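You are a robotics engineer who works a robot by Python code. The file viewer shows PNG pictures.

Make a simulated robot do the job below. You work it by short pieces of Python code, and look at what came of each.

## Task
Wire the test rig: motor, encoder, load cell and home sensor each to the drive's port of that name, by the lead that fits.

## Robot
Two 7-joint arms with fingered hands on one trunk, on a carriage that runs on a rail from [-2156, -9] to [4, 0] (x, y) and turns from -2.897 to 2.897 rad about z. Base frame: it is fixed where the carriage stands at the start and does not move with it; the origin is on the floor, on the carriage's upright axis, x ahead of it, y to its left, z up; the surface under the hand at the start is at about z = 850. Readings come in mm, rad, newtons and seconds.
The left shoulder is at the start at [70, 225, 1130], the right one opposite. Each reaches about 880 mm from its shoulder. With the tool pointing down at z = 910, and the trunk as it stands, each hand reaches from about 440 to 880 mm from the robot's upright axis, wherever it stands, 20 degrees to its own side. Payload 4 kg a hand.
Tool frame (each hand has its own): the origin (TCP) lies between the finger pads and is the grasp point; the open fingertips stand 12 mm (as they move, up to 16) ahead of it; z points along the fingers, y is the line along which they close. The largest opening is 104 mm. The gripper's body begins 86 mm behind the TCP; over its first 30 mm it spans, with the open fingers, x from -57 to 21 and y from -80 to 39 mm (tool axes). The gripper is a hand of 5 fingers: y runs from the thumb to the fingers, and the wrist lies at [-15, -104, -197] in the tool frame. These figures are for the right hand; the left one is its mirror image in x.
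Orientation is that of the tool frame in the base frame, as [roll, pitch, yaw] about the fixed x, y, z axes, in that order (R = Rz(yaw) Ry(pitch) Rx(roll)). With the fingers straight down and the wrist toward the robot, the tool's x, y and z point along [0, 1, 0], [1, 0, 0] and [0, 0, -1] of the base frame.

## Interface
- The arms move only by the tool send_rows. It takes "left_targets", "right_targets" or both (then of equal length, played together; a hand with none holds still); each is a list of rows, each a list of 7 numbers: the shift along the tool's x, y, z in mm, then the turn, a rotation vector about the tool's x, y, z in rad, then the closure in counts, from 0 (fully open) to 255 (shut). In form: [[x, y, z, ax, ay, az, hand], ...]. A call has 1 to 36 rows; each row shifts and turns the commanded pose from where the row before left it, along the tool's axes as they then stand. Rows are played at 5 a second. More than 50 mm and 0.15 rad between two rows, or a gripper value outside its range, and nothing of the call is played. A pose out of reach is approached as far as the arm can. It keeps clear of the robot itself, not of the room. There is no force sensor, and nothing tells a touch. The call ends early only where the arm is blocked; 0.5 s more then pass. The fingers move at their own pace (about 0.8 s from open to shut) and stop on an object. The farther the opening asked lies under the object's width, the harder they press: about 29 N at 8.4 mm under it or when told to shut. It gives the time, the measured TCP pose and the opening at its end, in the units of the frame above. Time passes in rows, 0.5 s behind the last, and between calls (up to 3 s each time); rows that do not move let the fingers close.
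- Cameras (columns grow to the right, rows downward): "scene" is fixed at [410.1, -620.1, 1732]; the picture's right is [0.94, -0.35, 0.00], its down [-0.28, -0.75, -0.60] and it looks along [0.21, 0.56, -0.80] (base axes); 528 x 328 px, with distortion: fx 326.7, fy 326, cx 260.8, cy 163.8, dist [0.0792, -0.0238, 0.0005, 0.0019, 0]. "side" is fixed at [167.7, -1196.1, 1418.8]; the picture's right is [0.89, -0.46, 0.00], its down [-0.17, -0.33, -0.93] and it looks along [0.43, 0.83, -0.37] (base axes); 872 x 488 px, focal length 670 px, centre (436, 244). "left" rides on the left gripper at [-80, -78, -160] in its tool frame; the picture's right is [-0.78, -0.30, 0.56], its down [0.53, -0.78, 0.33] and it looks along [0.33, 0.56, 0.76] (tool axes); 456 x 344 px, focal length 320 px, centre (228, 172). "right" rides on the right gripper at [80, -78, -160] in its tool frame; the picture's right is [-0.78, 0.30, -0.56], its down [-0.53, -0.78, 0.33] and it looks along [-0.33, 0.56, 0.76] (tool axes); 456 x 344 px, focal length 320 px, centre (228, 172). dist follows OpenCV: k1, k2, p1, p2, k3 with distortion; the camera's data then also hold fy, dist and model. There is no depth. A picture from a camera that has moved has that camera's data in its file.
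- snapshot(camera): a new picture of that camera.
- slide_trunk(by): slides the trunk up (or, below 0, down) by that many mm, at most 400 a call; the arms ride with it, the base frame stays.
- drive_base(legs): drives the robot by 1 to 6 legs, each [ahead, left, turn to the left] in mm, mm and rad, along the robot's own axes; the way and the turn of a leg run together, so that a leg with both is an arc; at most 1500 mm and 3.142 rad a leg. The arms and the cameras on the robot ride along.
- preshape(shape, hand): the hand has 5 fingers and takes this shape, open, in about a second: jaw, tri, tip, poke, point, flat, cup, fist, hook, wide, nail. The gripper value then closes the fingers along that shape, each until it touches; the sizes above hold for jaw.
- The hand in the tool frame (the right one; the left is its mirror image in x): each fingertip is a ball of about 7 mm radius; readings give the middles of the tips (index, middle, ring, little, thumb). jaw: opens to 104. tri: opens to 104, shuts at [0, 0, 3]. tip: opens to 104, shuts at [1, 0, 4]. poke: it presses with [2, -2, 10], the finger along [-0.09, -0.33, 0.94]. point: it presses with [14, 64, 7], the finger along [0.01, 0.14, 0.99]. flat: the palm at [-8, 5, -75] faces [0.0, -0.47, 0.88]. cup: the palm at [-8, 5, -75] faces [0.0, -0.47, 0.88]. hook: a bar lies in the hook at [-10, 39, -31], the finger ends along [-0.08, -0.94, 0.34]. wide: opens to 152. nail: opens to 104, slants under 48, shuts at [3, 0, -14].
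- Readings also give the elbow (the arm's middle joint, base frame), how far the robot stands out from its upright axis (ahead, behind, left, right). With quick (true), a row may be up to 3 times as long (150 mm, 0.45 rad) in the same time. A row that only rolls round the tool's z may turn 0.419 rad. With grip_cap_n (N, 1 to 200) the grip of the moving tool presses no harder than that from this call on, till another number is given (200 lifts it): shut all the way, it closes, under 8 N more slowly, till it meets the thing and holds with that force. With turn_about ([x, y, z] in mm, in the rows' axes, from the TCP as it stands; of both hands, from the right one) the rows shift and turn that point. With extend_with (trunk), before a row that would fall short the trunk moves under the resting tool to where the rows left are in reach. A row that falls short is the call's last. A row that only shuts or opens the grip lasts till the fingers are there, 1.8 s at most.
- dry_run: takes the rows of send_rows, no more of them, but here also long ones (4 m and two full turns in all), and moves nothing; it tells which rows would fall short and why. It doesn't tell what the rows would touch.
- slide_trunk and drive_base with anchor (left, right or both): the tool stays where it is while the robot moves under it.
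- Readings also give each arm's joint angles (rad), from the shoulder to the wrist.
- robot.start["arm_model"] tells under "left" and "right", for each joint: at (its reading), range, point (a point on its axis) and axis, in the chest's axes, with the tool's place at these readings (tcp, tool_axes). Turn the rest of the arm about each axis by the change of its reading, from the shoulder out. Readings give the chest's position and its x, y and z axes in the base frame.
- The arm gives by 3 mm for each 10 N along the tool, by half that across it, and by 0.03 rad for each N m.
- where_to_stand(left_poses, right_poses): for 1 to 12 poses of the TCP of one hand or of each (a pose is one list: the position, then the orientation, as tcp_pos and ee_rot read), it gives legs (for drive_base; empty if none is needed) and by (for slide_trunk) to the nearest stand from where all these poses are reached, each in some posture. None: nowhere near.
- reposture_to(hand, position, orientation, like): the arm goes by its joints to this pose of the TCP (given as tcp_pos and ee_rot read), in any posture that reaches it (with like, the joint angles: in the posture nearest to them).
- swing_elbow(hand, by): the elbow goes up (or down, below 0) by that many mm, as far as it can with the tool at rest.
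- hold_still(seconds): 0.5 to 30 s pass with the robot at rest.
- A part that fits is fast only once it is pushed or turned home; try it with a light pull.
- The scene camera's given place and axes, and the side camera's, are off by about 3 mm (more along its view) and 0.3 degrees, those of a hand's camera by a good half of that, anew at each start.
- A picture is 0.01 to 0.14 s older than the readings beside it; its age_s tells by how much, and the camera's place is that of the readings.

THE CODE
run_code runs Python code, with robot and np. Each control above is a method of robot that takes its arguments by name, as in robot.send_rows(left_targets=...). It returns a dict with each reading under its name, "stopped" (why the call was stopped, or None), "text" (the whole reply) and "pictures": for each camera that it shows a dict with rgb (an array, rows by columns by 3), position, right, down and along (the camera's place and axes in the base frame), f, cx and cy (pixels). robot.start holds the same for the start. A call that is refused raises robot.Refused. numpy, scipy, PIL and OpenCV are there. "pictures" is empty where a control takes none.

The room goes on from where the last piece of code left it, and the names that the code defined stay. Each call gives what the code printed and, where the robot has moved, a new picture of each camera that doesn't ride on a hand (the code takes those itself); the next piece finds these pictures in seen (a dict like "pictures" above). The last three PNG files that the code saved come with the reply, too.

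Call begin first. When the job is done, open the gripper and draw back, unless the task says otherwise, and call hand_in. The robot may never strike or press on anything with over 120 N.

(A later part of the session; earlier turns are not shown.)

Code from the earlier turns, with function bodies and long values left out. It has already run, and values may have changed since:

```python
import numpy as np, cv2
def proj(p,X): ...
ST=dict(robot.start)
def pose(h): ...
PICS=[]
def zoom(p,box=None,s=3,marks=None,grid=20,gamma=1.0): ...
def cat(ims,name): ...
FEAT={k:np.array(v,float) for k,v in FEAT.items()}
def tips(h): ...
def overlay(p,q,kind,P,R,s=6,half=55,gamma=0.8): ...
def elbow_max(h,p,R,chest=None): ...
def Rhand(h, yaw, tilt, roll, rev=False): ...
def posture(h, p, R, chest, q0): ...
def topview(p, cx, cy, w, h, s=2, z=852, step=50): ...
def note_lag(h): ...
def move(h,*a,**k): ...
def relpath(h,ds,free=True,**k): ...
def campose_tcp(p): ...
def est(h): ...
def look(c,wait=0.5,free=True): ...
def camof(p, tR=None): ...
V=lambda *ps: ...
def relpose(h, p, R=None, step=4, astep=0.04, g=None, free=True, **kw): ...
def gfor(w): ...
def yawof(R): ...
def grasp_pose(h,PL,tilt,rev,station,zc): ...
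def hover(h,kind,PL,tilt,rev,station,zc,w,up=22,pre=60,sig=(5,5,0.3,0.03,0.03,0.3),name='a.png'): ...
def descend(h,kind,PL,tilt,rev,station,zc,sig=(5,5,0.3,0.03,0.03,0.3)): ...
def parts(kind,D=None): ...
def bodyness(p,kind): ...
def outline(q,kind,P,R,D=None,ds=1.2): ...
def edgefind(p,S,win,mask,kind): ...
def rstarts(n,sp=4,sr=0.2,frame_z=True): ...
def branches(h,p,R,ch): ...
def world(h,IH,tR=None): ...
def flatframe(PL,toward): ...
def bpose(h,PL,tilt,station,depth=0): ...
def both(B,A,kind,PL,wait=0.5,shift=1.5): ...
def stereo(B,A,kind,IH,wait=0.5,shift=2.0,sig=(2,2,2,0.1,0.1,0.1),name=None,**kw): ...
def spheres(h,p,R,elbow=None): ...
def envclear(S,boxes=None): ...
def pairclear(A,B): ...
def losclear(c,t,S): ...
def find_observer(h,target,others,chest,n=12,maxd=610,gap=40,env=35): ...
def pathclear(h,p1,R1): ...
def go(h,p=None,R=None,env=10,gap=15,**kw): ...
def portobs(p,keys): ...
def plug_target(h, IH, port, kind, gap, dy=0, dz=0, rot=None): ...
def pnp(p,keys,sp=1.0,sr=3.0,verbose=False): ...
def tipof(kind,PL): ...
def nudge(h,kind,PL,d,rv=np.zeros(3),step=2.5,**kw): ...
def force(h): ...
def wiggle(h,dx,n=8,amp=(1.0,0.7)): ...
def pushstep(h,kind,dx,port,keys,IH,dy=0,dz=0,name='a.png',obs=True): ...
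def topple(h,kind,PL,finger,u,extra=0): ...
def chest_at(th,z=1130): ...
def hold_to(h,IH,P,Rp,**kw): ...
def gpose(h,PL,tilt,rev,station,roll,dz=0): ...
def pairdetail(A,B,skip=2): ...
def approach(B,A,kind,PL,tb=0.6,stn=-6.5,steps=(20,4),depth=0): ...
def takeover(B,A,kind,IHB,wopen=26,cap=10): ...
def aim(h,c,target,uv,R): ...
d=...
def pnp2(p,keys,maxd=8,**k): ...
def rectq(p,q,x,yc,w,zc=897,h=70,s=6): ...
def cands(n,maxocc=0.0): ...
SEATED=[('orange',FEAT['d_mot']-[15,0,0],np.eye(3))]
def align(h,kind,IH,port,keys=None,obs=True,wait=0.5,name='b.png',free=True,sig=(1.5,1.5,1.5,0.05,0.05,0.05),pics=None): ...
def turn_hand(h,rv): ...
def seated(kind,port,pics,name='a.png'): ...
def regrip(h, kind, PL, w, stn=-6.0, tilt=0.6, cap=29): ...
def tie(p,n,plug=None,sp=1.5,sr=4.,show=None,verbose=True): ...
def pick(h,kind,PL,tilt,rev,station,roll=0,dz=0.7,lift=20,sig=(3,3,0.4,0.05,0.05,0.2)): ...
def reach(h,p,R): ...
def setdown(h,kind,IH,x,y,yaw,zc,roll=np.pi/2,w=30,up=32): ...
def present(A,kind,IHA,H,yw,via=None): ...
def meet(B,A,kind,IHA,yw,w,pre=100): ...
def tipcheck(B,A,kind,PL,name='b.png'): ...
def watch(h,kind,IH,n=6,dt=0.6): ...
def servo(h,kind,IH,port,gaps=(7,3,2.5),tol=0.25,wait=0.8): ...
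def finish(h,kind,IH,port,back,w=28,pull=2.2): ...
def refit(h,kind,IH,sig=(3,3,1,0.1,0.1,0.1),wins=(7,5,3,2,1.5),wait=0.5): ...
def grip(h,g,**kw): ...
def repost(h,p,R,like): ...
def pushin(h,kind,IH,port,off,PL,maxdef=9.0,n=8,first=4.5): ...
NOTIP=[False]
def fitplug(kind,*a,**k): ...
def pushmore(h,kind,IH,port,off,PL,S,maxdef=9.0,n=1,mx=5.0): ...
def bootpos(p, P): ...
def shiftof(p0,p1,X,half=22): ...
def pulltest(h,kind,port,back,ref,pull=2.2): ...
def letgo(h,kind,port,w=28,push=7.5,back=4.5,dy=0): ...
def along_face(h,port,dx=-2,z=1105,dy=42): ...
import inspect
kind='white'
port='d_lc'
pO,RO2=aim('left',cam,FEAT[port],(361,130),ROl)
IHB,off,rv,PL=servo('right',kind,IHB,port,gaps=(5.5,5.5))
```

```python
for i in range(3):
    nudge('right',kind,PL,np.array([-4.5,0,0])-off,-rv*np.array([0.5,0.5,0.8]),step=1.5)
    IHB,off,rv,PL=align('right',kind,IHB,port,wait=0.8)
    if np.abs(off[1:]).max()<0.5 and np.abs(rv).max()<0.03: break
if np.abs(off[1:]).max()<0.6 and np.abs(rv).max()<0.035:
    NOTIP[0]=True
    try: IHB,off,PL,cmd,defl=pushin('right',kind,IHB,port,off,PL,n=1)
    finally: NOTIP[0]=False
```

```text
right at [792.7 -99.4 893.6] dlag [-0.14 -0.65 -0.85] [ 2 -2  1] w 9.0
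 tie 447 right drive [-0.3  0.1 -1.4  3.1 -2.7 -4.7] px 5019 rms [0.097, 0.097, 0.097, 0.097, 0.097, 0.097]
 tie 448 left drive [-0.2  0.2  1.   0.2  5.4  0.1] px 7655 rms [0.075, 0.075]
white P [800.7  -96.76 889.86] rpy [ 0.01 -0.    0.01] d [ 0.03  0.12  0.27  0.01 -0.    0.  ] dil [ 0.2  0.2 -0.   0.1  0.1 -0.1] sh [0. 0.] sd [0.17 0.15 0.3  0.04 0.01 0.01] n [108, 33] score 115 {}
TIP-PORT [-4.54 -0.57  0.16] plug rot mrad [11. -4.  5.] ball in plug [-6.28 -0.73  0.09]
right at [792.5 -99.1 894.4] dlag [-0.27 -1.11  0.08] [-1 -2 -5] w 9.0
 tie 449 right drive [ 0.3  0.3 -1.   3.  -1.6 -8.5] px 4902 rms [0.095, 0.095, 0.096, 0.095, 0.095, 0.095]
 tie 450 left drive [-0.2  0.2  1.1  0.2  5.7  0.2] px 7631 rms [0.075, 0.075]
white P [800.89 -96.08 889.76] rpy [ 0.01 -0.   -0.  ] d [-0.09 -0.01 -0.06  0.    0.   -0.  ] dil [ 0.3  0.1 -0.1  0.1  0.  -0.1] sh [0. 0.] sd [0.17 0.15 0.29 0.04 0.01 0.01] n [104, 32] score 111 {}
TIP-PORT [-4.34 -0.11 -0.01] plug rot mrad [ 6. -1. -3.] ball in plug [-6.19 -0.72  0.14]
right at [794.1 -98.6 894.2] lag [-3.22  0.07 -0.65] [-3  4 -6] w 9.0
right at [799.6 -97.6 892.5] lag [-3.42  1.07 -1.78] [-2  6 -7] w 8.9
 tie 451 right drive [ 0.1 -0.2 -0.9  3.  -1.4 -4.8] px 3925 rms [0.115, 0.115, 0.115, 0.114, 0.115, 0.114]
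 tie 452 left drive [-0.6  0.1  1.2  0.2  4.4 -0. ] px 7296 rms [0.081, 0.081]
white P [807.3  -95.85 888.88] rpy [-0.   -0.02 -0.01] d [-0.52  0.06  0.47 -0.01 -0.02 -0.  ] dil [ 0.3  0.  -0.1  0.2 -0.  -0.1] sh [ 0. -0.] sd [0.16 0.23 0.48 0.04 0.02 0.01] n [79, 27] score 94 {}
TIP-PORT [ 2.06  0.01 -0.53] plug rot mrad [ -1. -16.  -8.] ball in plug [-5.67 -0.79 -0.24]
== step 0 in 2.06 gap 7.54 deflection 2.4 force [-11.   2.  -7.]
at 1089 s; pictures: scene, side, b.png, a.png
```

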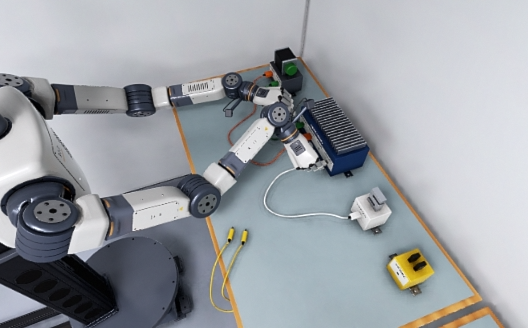

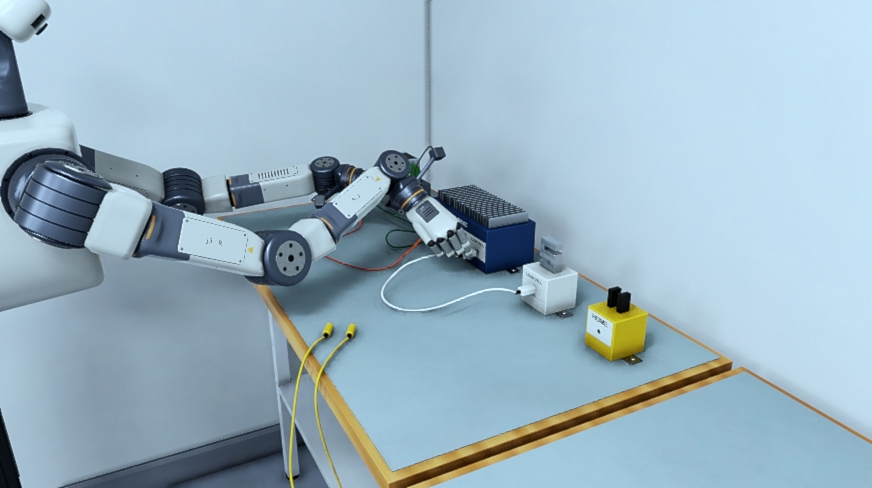

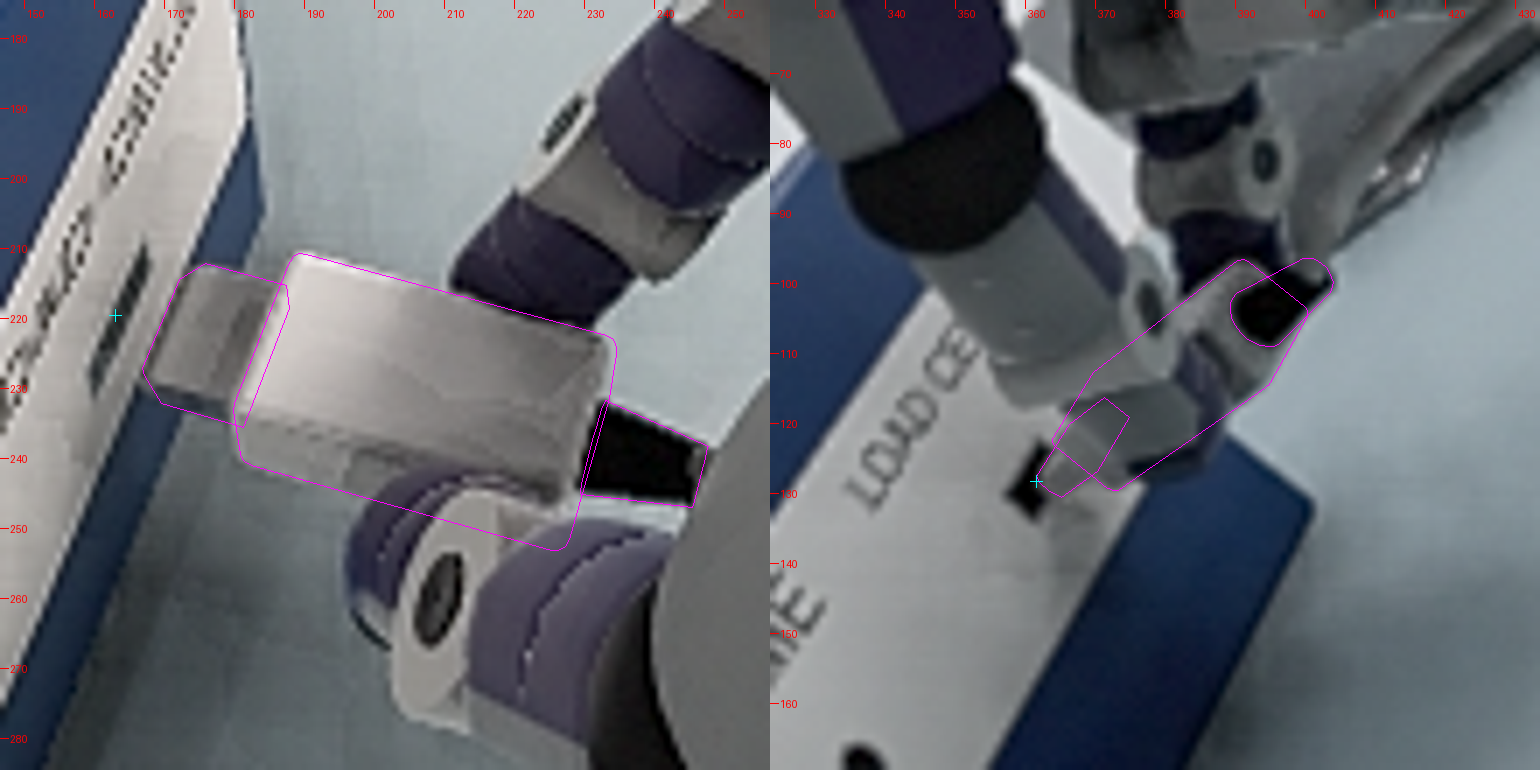

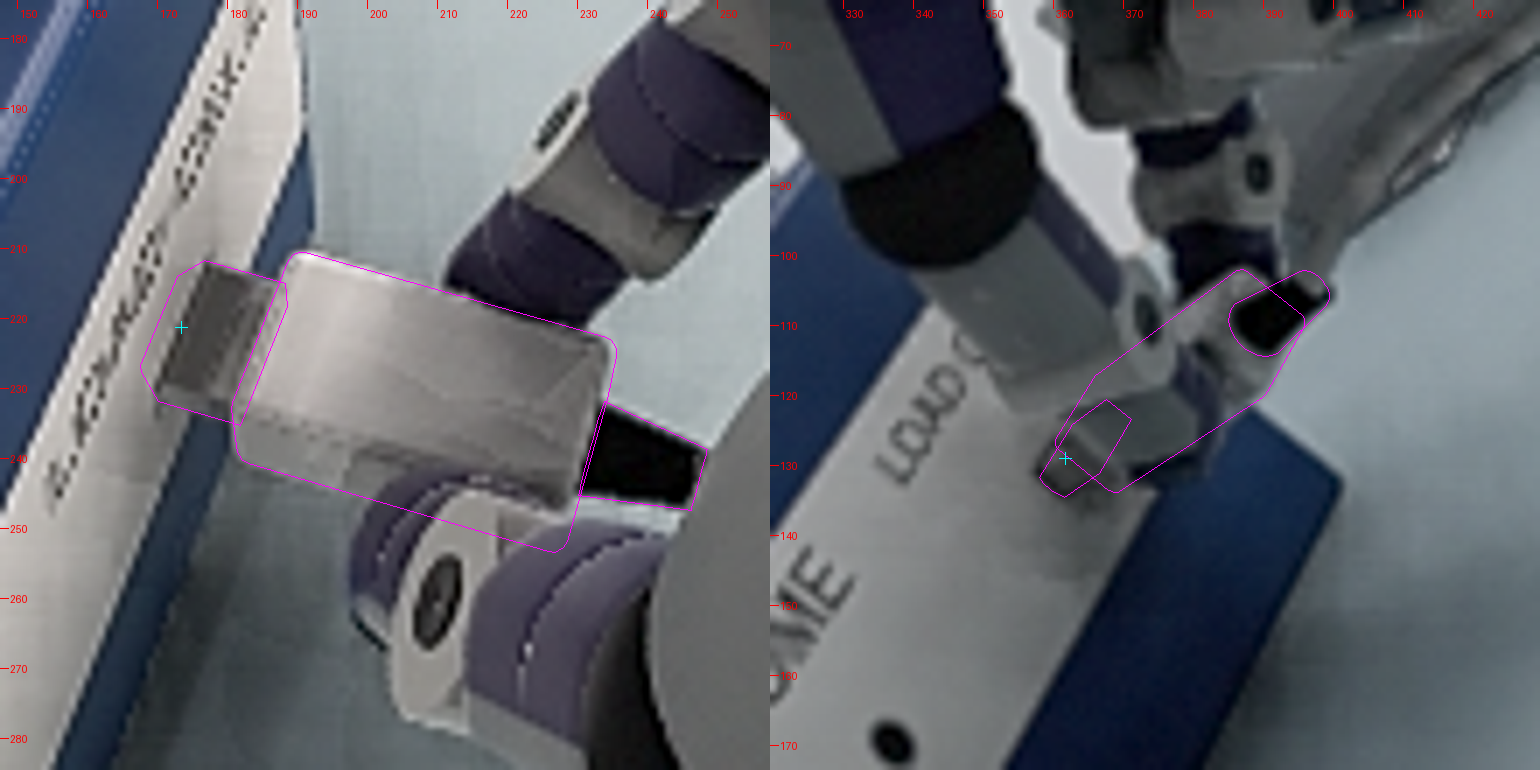

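```python
S=dict(defl=defl,cmd=cmd.copy())
grip('right',255,grip_cap_n=17)
IHB,off,PL=pushmore('right',kind,IHB,port,off,PL,S,mx=3.5,n=2)
print(S)
```

```text
right width 9.1 tips [[1.3, 10.2, 5.0], [-7.5, -2.0, -59.3], [-25.4, -5.1, -66.0], [-37.5, -6.0, -71.0], [-0.2, -13.6, 1.7]]
 settled 8.3
right at [802.2 -97.8 893.8] lag [-4.32  0.91 -0.84] [-2  8 -9] w 8.2
 tie 453 right drive [ 0.3 -0.1 -1.5  3.5 -1.6 -3.6] px 3432 rms [0.126, 0.126, 0.126, 0.126, 0.126, 0.126]
 tie 454 left drive [-1.   0.2  1.4 -0.   2.6 -0.6] px 7250 rms [0.082, 0.082]
white P [809.24 -96.11 889.58] rpy [-0.   -0.01  0.01] d [-0.89 -0.27  0.24 -0.   -0.    0.02] dil [-0.   0.  -0.1  0.2 -0.  -0.1] sh [-0. -0.] sd [0.25 0.28 0.43 0.03 0.02 0.01] n [61, 32] score 84 {}
TIP-PORT [4.   0.3  0.14] plug rot mrad [ -1. -15.  14.] ball in plug [-4.8  -0.4  -0.49]
== in 4.0 gap 5.6 deflection 4.0 force [-15.   1.  -5.] [[0.4, 12.5, 5.6], [-1.4, -14.4, 2.3]]
right at [806.5 -97.7 895.3] lag [-3.52  0.78  0.8 ] [-2  8 -7] w 8.2
 tie 455 right drive [-0.5 -0.2 -2.3  5.4 -3.1 -6.2] px 3006 rms [0.134, 0.133, 0.138, 0.133, 0.133, 0.133]
 tie 456 left drive [-0.8  0.3  1.1 -0.1  2.3 -0. ] px 7112 rms [0.086, 0.086, 0.086, 0.086, 0.086, 0.086]
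white P [812.16 -95.46 890.94] rpy [0.   0.02 0.01] d [-0.59  0.49  0.66  0.    0.03 -0.01] dil [-0.1 -0.  -0.3 -0.  -0.  -0.2] sh [-0. -0.] sd [0.27 0.3  0.46 0.04 0.02 0.02] n [58, 25] score 70 {}
TIP-PORT [6.92 0.73 0.68] plug rot mrad [ 2. 19.  5.] ball in plug [-4.18 -0.96 -1.3 ]
== in 6.92 gap 2.68 deflection 4.6 force [-8. -0.  4.] [[0.4, 12.5, 5.6], [0.5, -14.2, 2.1]]
{'defl': np.float64(4.5814934559883795), 'cmd': array([15.84,  0.19, -0.35])}
at 1096 s; pictures: scene, side, a.png
```

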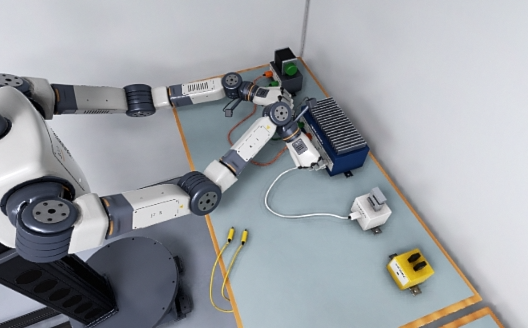

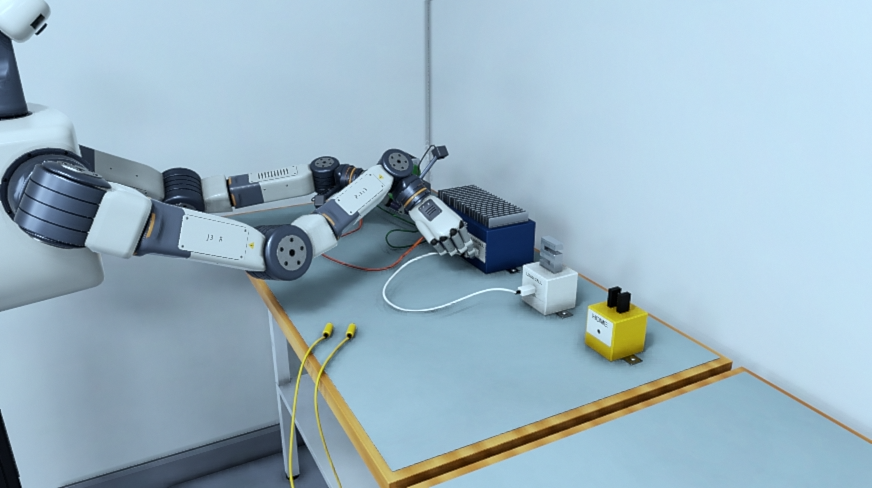

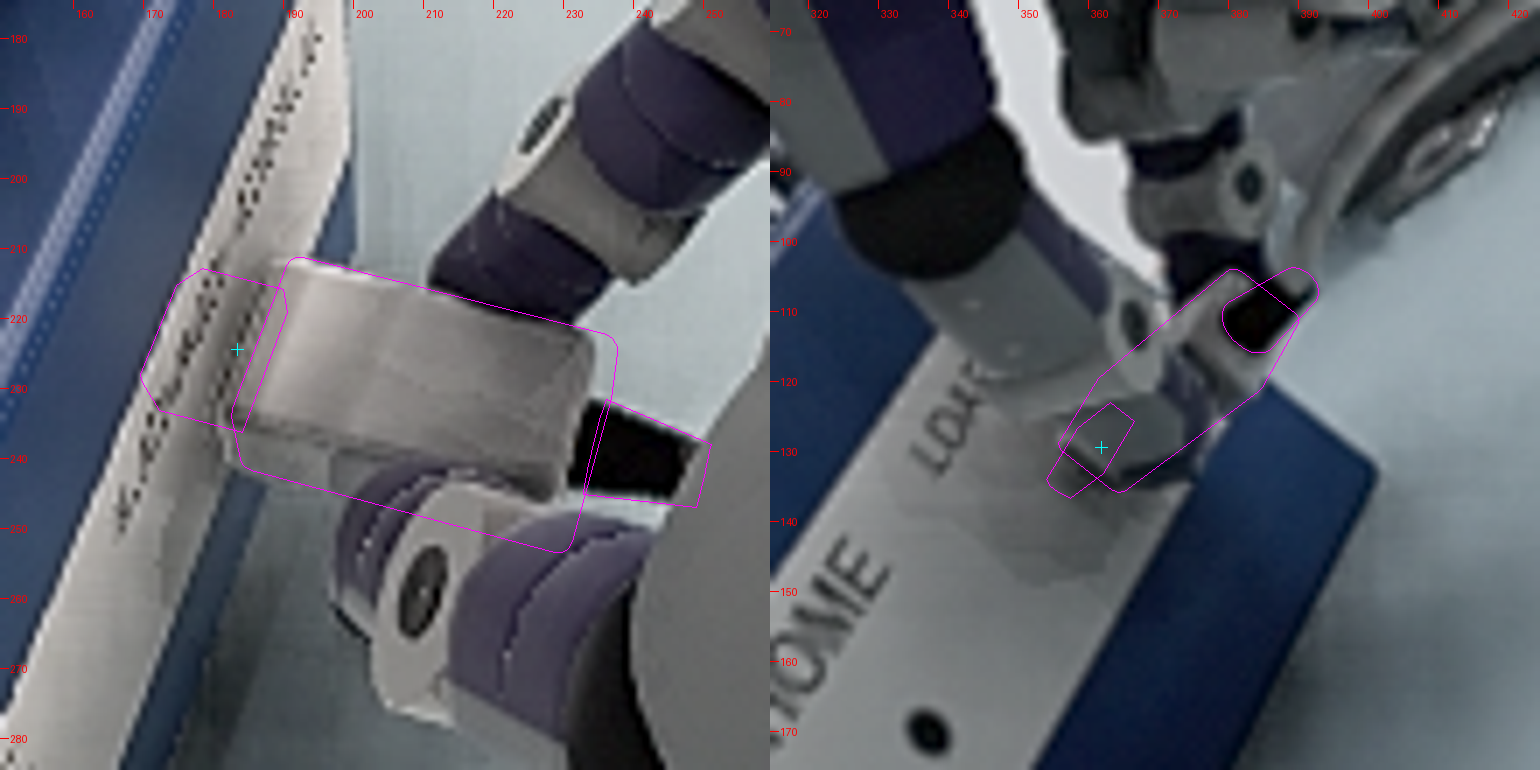

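```python
NOTIP[0]=True
IH2=(IHB[0]+IHB[1][:,0]*1.7,IHB[1]);x0=off[0]
IHB,off,rv,PL=align('right',kind,IH2,port,free=False,name='b.png',sig=(2,1.5,1.0,.04,.04,.05),pics=PICS[-2:])
NOTIP[0]=False
S['defl']-=off[0]-x0;print(S)
grip('right',255,grip_cap_n=22)
IHB,off,PL=pushmore('right',kind,IHB,port,off,PL,S,mx=3.5,n=1)
print(S)
```

```text
tie 455 right drive [-0.5 -0.2 -2.3  5.4 -3.1 -6.2] px 2985 rms [0.132, 0.132, 0.137, 0.132, 0.132, 0.132]
 tie 456 left drive [-0.8  0.3  1.1 -0.1  2.4 -0.1] px 7109 rms [0.086, 0.086, 0.086, 0.086, 0.086, 0.086]
white P [812.19 -95.5  890.83] rpy [-0.    0.03 -0.  ] d [-1.67 -0.05 -0.06 -0.    0.01 -0.01] dil [-0.1  0.  -0.3  0.  -0.  -0.1] sh [-0.  0.] sd [0.28 0.29 0.45 0.04 0.02 0.02] n [59, 27] score 70 {}
TIP-PORT [6.94 0.55 0.29] plug rot mrad [-0. 31. -0.] ball in plug [-4.19 -0.94 -1.26]
{'defl': np.float64(4.555045751681064), 'cmd': array([15.84,  0.19, -0.35])}
right width 7.8 tips [[1.3, 10.5, 5.5], [-7.5, -2.0, -59.3], [-25.4, -5.1, -66.0], [-37.5, -6.0, -71.0], [0.6, -13.7, 2.9]]
 settled 7.8
right at [807.5 -96.9 894.9] lag [-6.02  1.83  1.61] [-2  8 -6] w 7.8
 tie 457 right drive [ 0.7 -0.9 -2.7  4.5 -0.2 -5.1] px 2817 rms [0.139, 0.139, 0.139, 0.139, 0.139, 0.139]
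 tie 458 left drive [-1.5  0.2  1.9  0.3  2.   0.2] px 7092 rms [0.09, 0.09, 0.09, 0.09, 0.09, 0.09]
white P [813.29 -95.11 890.11] rpy [-0.01  0.02 -0.02] d [-0.66  0.43  0.12 -0.01 -0.01 -0.02] dil [-0.  -0.  -0.1  0.1  0.  -0.2] sh [-0.  0.] sd [0.29 0.34 0.43 0.03 0.02 0.02] n [41, 29] score 63 {}
TIP-PORT [ 8.04  0.43 -0.18] plug rot mrad [-10.  20. -21.] ball in plug [-3.52 -1.43 -1.33]
== in 8.04 gap 1.56 deflection 7.0 force [-21.   6.   3.] [[1.3, 10.5, 5.5], [-0.3, -13.8, 3.5]]
{'defl': np.float64(6.959014891479342), 'cmd': array([19.34, -0.06, -1.55])}
at 1100 s; pictures: scene, side, b.png, a.png
```

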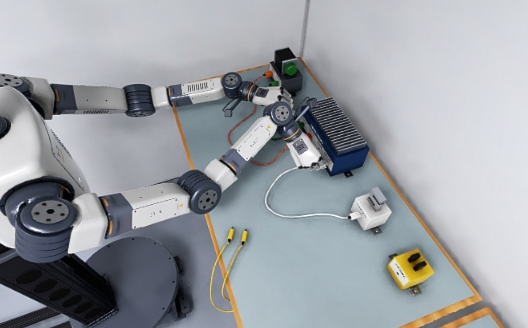

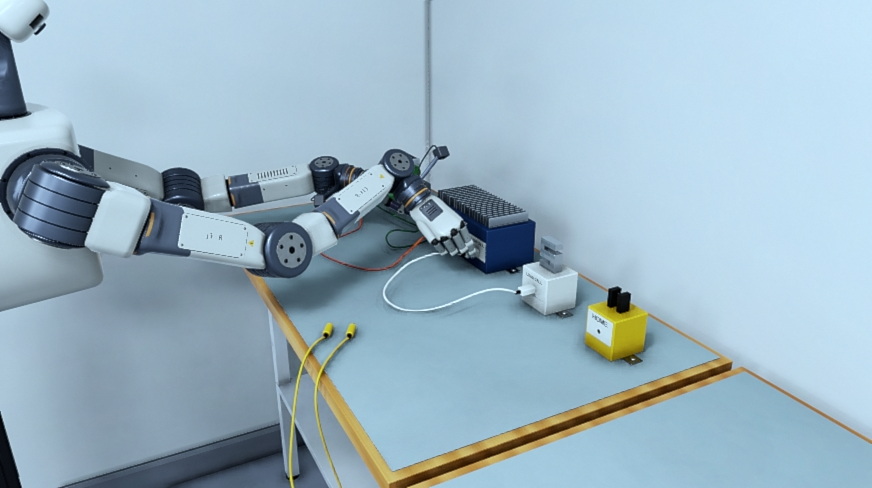

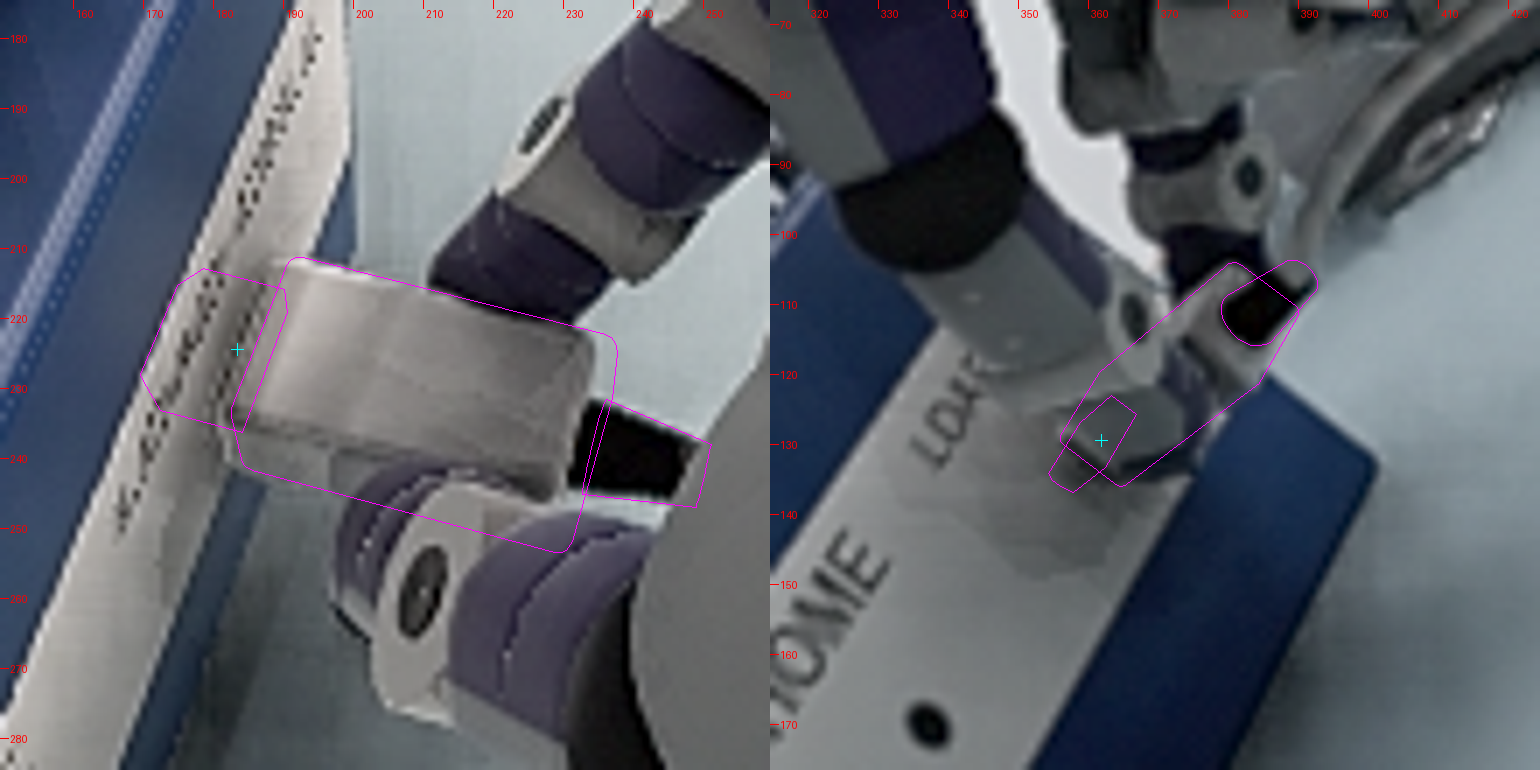

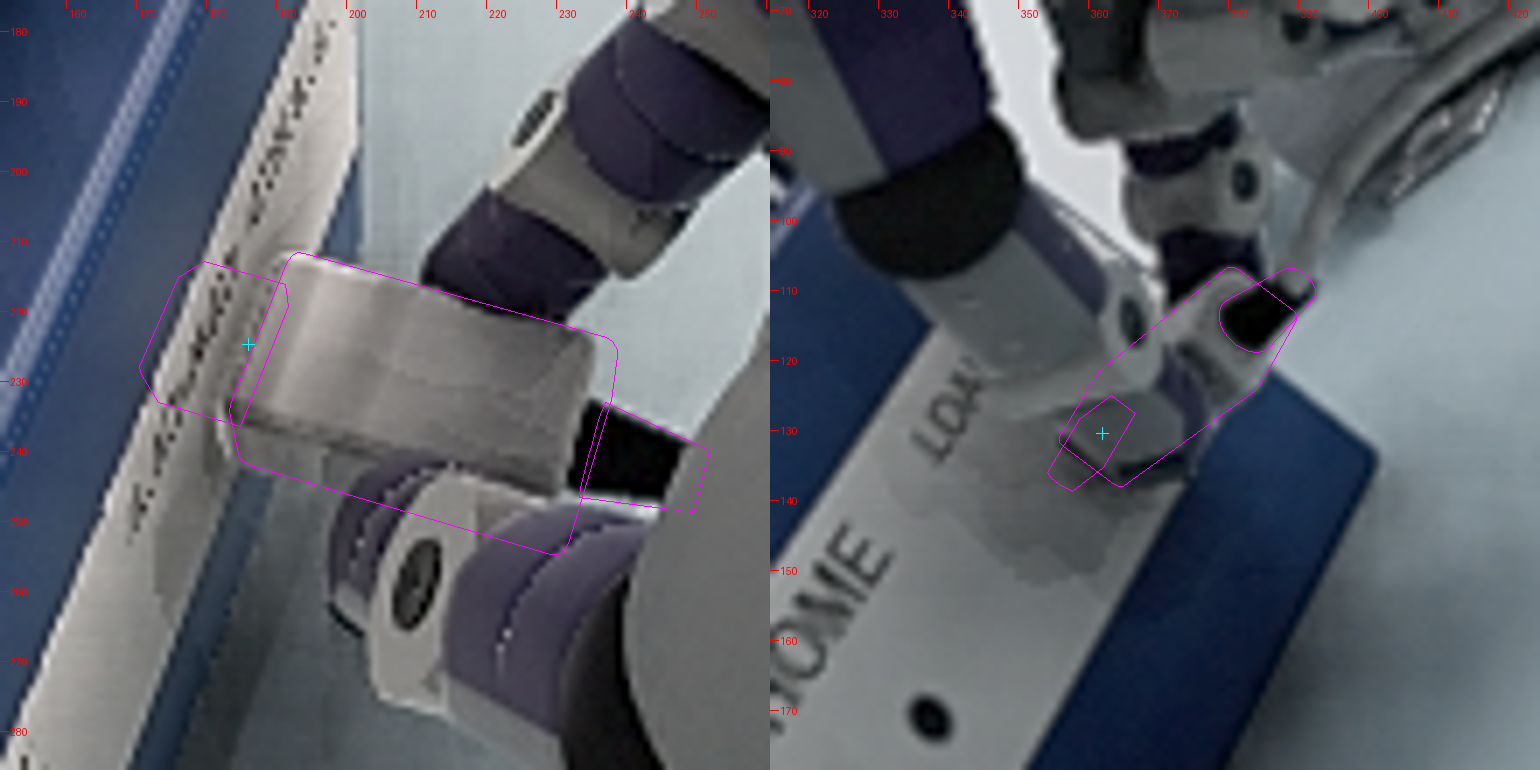

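```python
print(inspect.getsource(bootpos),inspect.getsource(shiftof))
b0=look('left',0.5)
relpath('right',[[1,0,-0.2],[1,0,-0.2],[0,0.5,0],[0,-1,0],[0,0.5,0.5],[0,0,-1],[0,0,0.5]],step=3,free=False);S['cmd']=S['cmd']+[2,0,-0.4];S['defl']+=2
print(force('right'),np.array(ST['right_fingertips'])[[0,4]].tolist())
b1=look('left',0.5);a1=look('right',0,free=False)
P=FEAT[port]-[15.3,0,0];ex=proj(camof(b0),P-[1,0,0])-proj(camof(b0),P)
ref=(300,100,362,185)
d=bootpos(b1,P)-bootpos(b0,P)-shiftof(b0,b1,ref);print(d,ex,d@ex/(ex@ex))
cat([zoom(a1,(150,175,260,285),s=7,gamma=0.7,grid=10),zoom(b1,(315,70,425,180),s=7,gamma=0.6,grid=10)],'a.png')
```

```text
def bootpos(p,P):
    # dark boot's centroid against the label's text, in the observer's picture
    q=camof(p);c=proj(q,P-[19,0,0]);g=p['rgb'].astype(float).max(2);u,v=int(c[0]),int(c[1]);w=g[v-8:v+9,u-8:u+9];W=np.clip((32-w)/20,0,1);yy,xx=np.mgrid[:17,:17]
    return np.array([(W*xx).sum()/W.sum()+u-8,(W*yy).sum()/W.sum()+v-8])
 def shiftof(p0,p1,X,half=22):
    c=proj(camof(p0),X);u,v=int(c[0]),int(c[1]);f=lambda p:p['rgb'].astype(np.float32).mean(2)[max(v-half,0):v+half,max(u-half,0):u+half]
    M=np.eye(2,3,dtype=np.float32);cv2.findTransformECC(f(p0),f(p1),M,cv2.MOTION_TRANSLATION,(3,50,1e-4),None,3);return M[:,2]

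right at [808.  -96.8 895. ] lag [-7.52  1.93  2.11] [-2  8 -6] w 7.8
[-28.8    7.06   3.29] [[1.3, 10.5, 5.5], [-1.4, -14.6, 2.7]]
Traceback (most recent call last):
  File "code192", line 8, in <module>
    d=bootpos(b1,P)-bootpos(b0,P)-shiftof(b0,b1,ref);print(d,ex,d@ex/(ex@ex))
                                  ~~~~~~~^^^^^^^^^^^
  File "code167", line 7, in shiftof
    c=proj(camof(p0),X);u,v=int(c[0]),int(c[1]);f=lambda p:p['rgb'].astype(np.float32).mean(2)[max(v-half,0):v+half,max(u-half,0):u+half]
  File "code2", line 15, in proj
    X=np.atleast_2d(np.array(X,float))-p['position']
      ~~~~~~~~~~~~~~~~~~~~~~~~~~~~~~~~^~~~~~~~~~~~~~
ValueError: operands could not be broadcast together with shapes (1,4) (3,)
at 1103 s; pictures: scene, side
```

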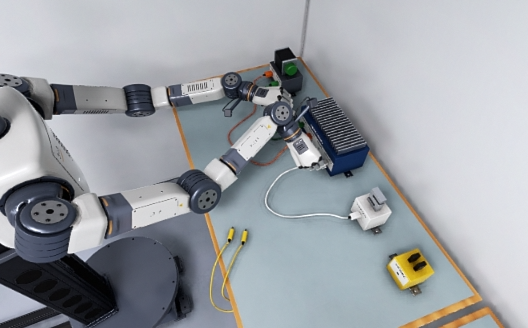

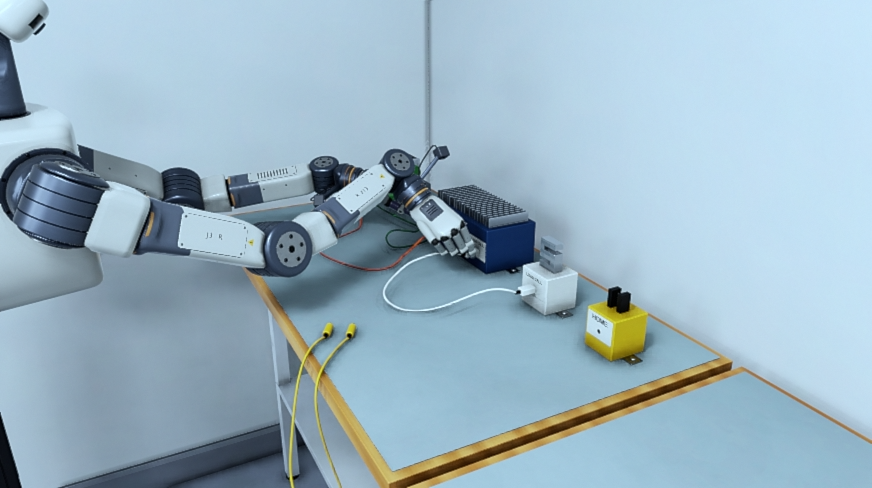

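```python
ref=FEAT['d_home']+[0,8,8]
d=bootpos(b1,P)-bootpos(b0,P)-shiftof(b0,b1,ref);print(d,ex,d@ex/(ex@ex))
cat([zoom(a1,(150,175,260,285),s=7,gamma=0.7,grid=10),zoom(b1,(315,70,425,180),s=7,gamma=0.6,grid=10)],'a.png')
print(S)
pulltest('right',kind,port,[-5.8,0.5,1.3],ref)
```

```text
[-0.15  0.24] [ 0.69 -0.51] -0.30939793121294895
{'defl': np.float64(8.959014891479342), 'cmd': array([21.34, -0.06, -1.95])}
right at [806.  -98.  894.5] lag [-3.72  0.23  0.31] [-4  7 -4] w 7.8
unloaded [-10.06  -4.03   1.39]
right at [805.8 -98.1 894.5] lag [-1.72  0.13  0.01] [-2  3 -3] w 7.7
pull [ 0.82 -4.61  3.14]
boot moved px [0.88 0.51] = mm out 0.47
boot moved px [0.83 0.69] = mm out 0.29
at 1107 s; pictures: scene, side, a.png, b.png
```

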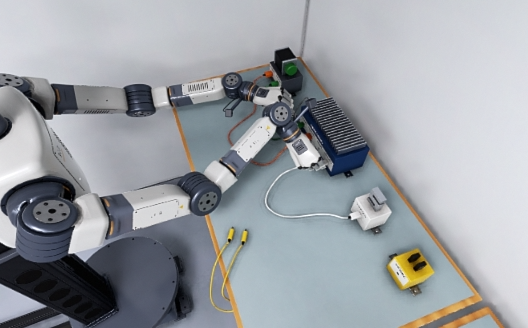

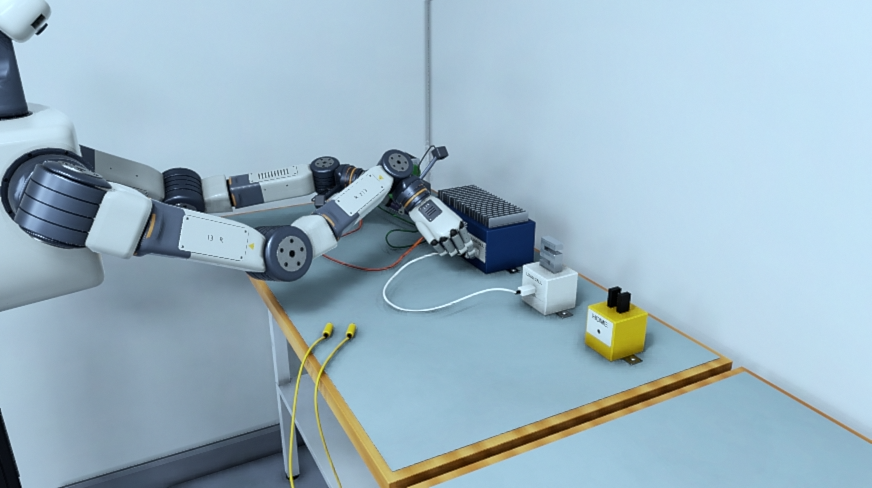

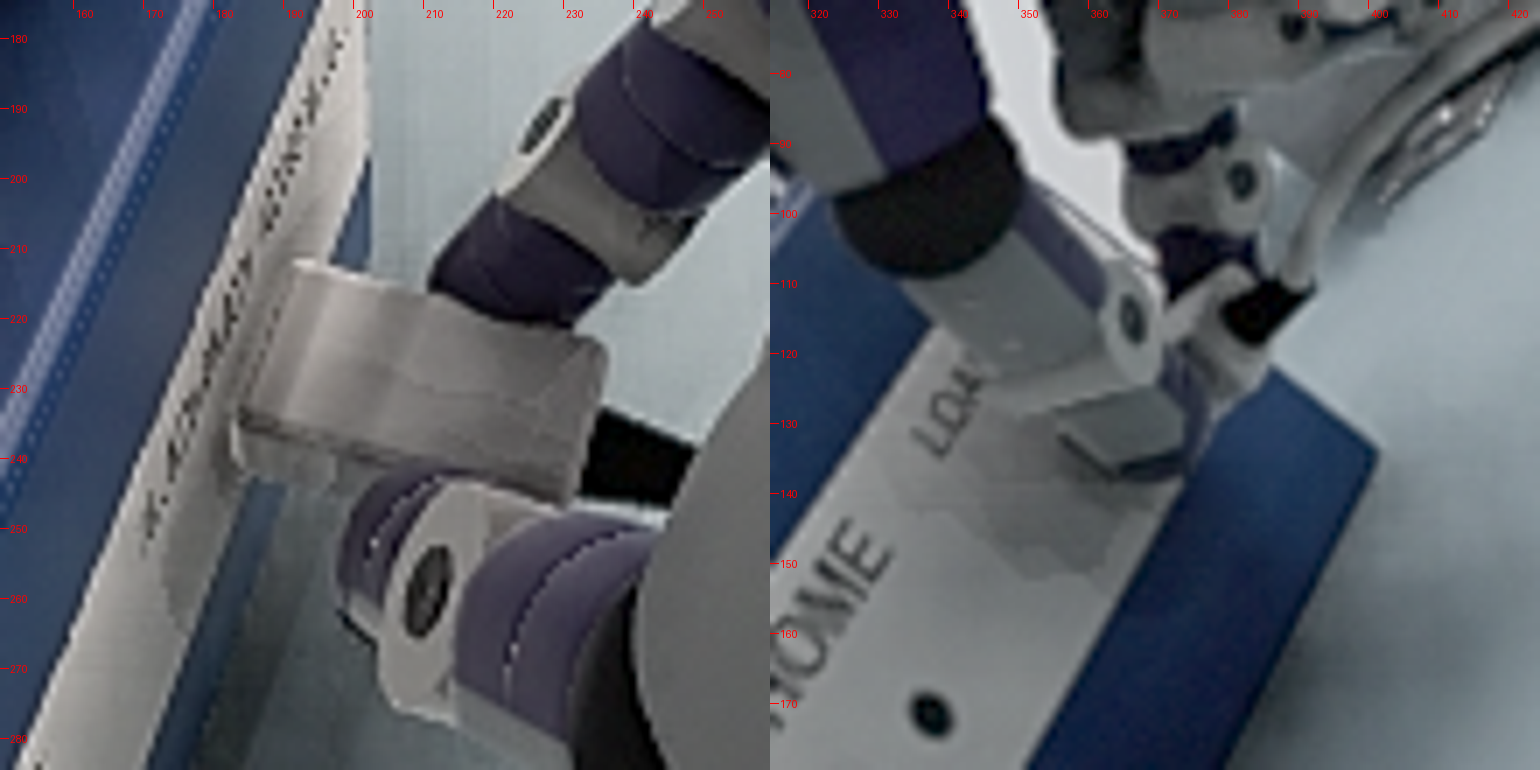

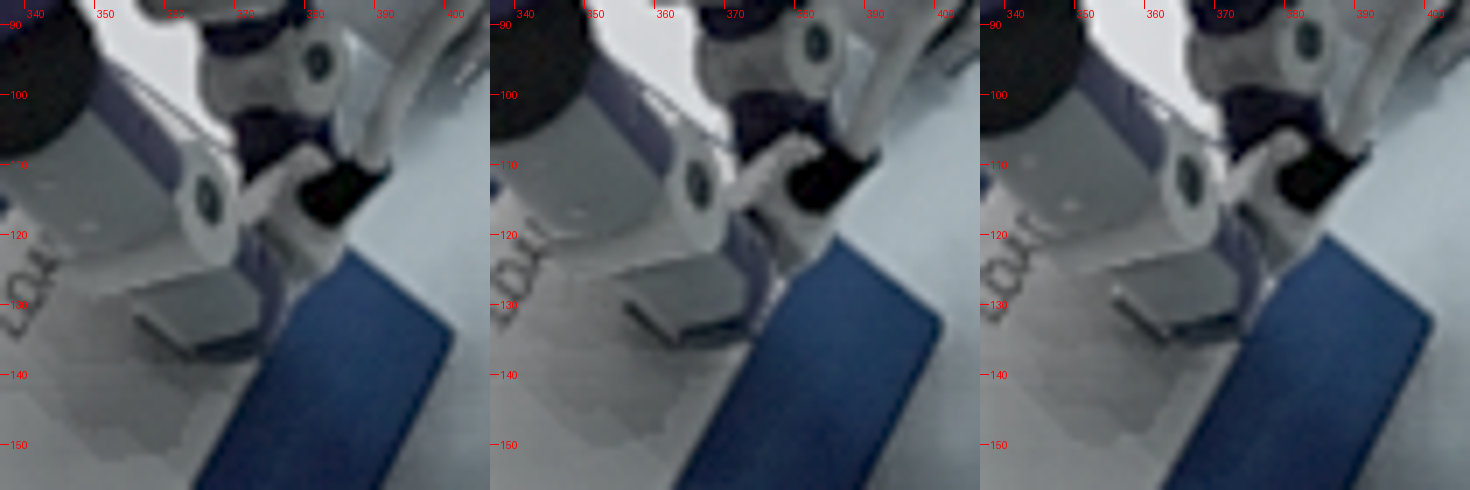

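```python
pulltest('right',kind,port,[-1.0,0.3,0],ref,pull=1.3)
```

```text
right at [805.7 -98.  894.4] lag [-0.82 -0.07 -0.09] [-2  3 -4] w 8.1
unloaded [ 5.77 -5.91  4.09]
right at [805.8 -97.2 893. ] lag [ 0.58  0.73 -1.79] [-2  3 -4] w 8.1
pull [11.14 -0.43 -1.18]
boot moved px [0.24 0.03] = mm out 0.21
boot moved px [0.11 0.05] = mm out 0.07
at 1110 s; pictures: scene, side, b.png
```

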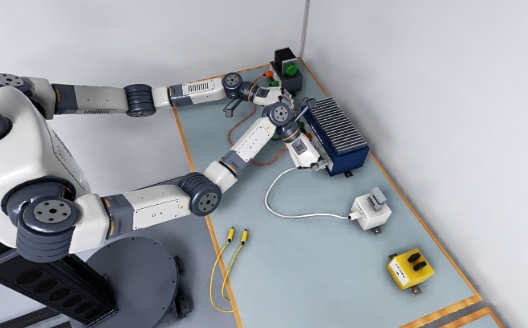

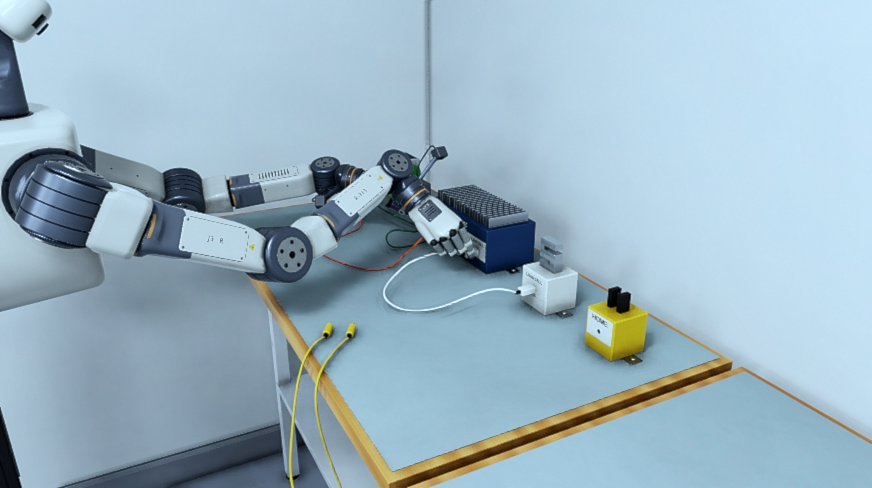

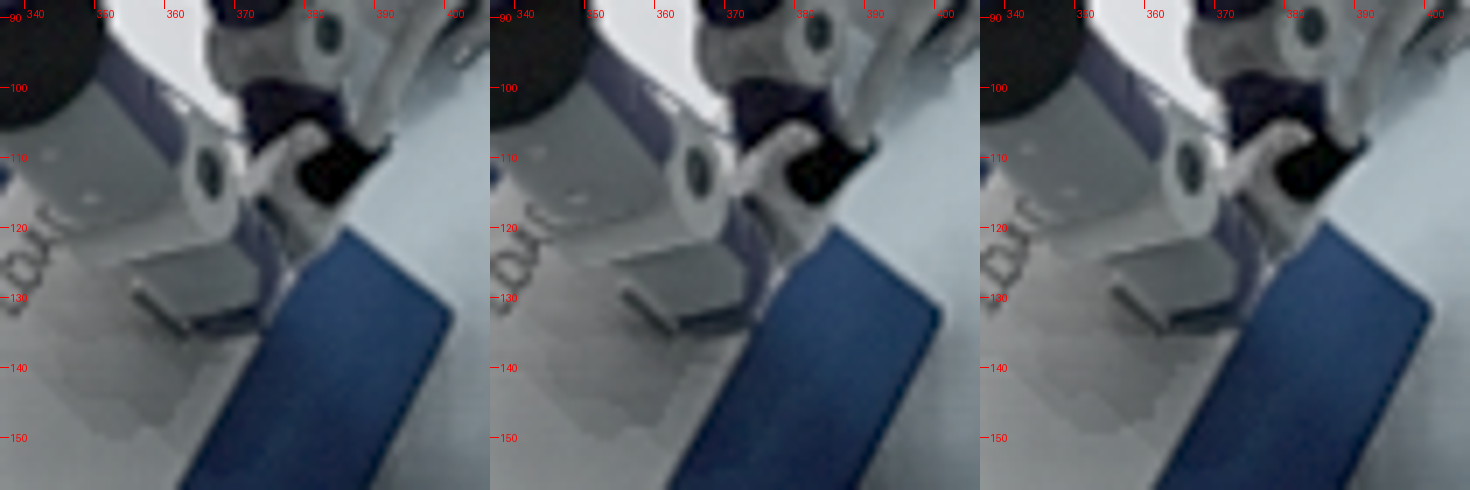

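```python
PL=letgo('right',kind,port,w=28,push=7.5,back=4.8)
```

```text
right at [808.2 -98.2 893.7] lag [-4.52 -0.27 -0.09] [ -4  10 -12] w 8.2
push [-15.22  -7.37  -1.54]
right at [806.3 -98.  894.5] lag [-1.62 -0.07 -0.09] [-2  5 -7] w 8.2
right width 32.7 tips [[-0.4, 21.6, 4.1], [-8.1, -4.0, -47.4], [-24.5, -7.5, -57.6], [-37.3, -7.8, -64.5], [-0.1, -22.6, 3.6]]
right at [774.4 -96.1 954.4] lag [-0.52  1.83 -0.19] [-1  3 -4] w 32.7
 tie 468 right drive [ 0.6  1.2 -0.1  4.1 -2.3 -6.6] px 2500 rms [0.079, 0.079]
 tie 469 left drive [0.5 0.5 1.  0.6 5.9 1.1] px 7822 rms [0.076, 0.076]
white P [813.2  -95.76 889.86] rpy [ 0.02  0.01 -0.01] d [-1.33  0.3   0.07  0.02  0.01 -0.01] dil [ 0.2  0.  -0.2  0.2  0.  -0.3] sh [-0.1 -0. ] sd [0.24 0.13 0.28 0.04 0.02 0.01] n [83, 45] score 100 {}
GAP to face 1.63
at 1118 s; pictures: scene, side, a.png
```

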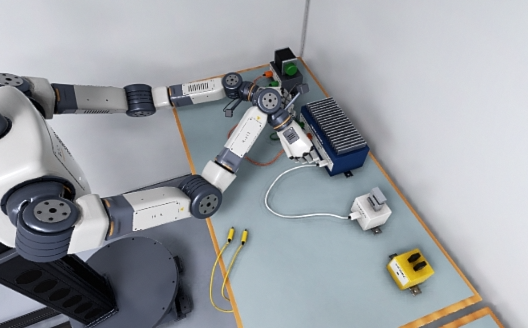

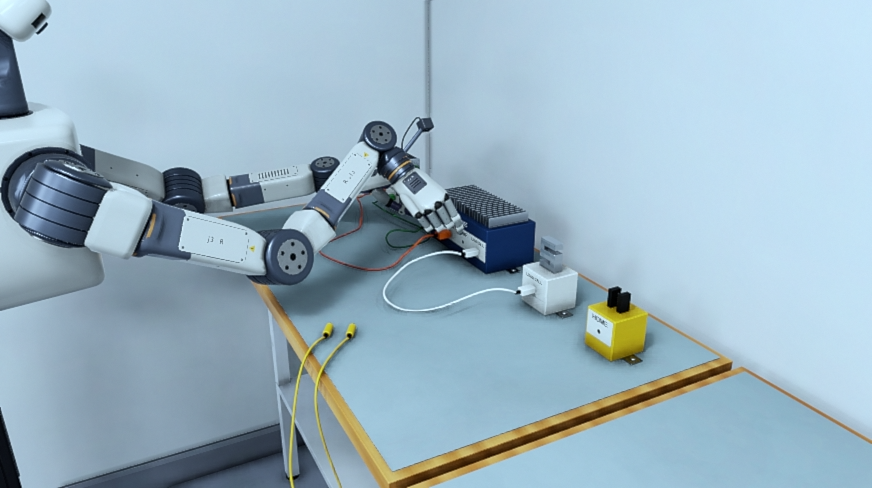

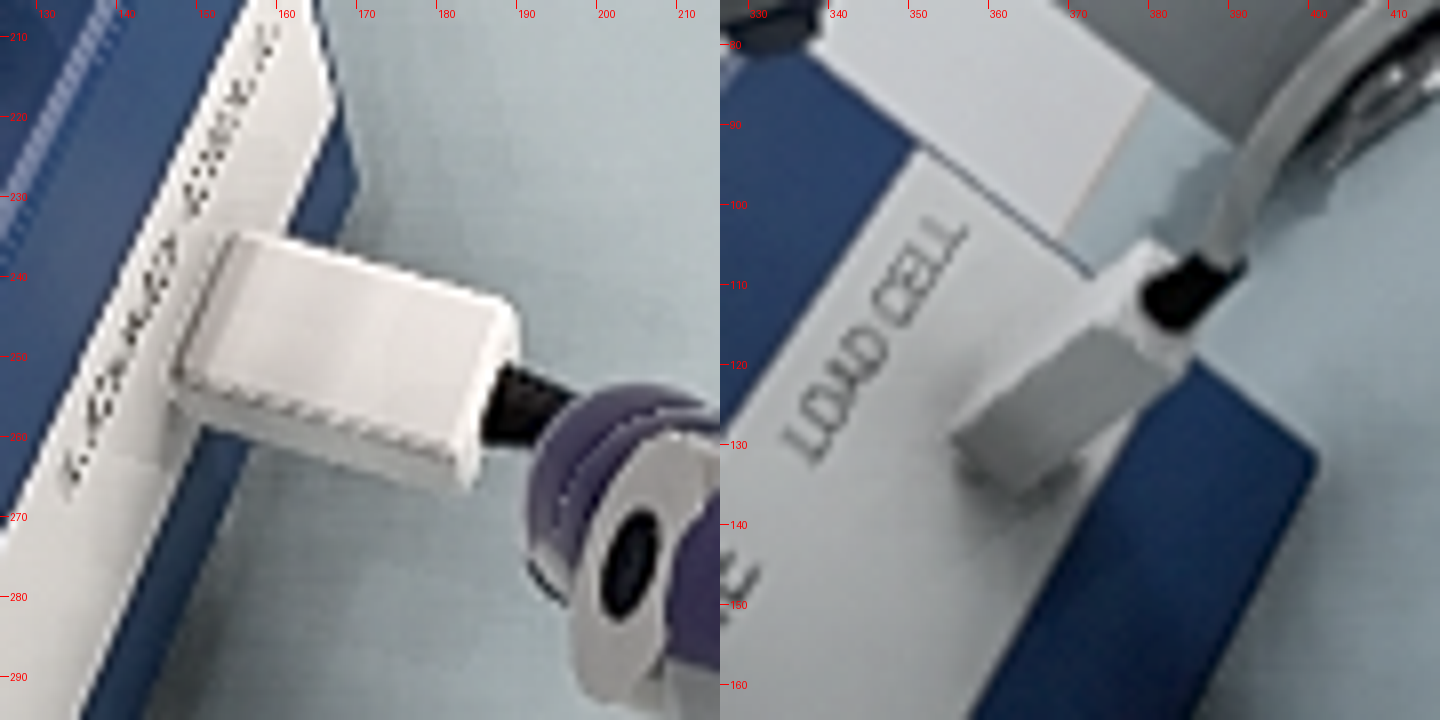

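```python
p,R=along_face('right',port,dx=-2,z=1108,dy=45);print(p,reach('right',p,R),envclear(spheres('right',p,R)),pairclear(spheres('right',p,R),spheres('left',*pose('left'))))
q=camof(PICS[-2]);overlay(PICS[-2],tie(PICS[-2],'drive',SEATED[-1:]),kind,*PL,s=7).save('b.png')
go('left',pO+[-40,30,50],RO2,step=12)
go('right',p,R,step=8,env=5)
a=look('right',1.0);q=camof(a);print(q['position'])
c=proj(q,FEAT[port]);zoom(a,np.r_[c-[45,60],c+[65,50]],s=9,gamma=1.0,grid=10).save('a.png');zoom(a,s=3).save('c.png')
```

```text
[ 804.19 -128.26  930.78] ok 13.836250228350195 76.7942868691319
 tie 468 right drive [ 0.6  1.2 -0.1  4.2 -2.3 -6.6] px 2499 rms [0.079, 0.079]
left at [734.6 120.7 989.1] err [-0.91  2.11  0.75] [ 7  0 -3] w 23.7 elb [287.7, 372.3, 975.8]
right at [ 804.6 -128.6  930.9] err [ 0.41 -0.34  0.12] [-2  0 -3] w 32.7 elb [436.0, -130.9, 1034.8]
[ 828.92  -50.44 1109.9 ]
at 1123 s; pictures: scene, side, b.png, a.png, c.png
```

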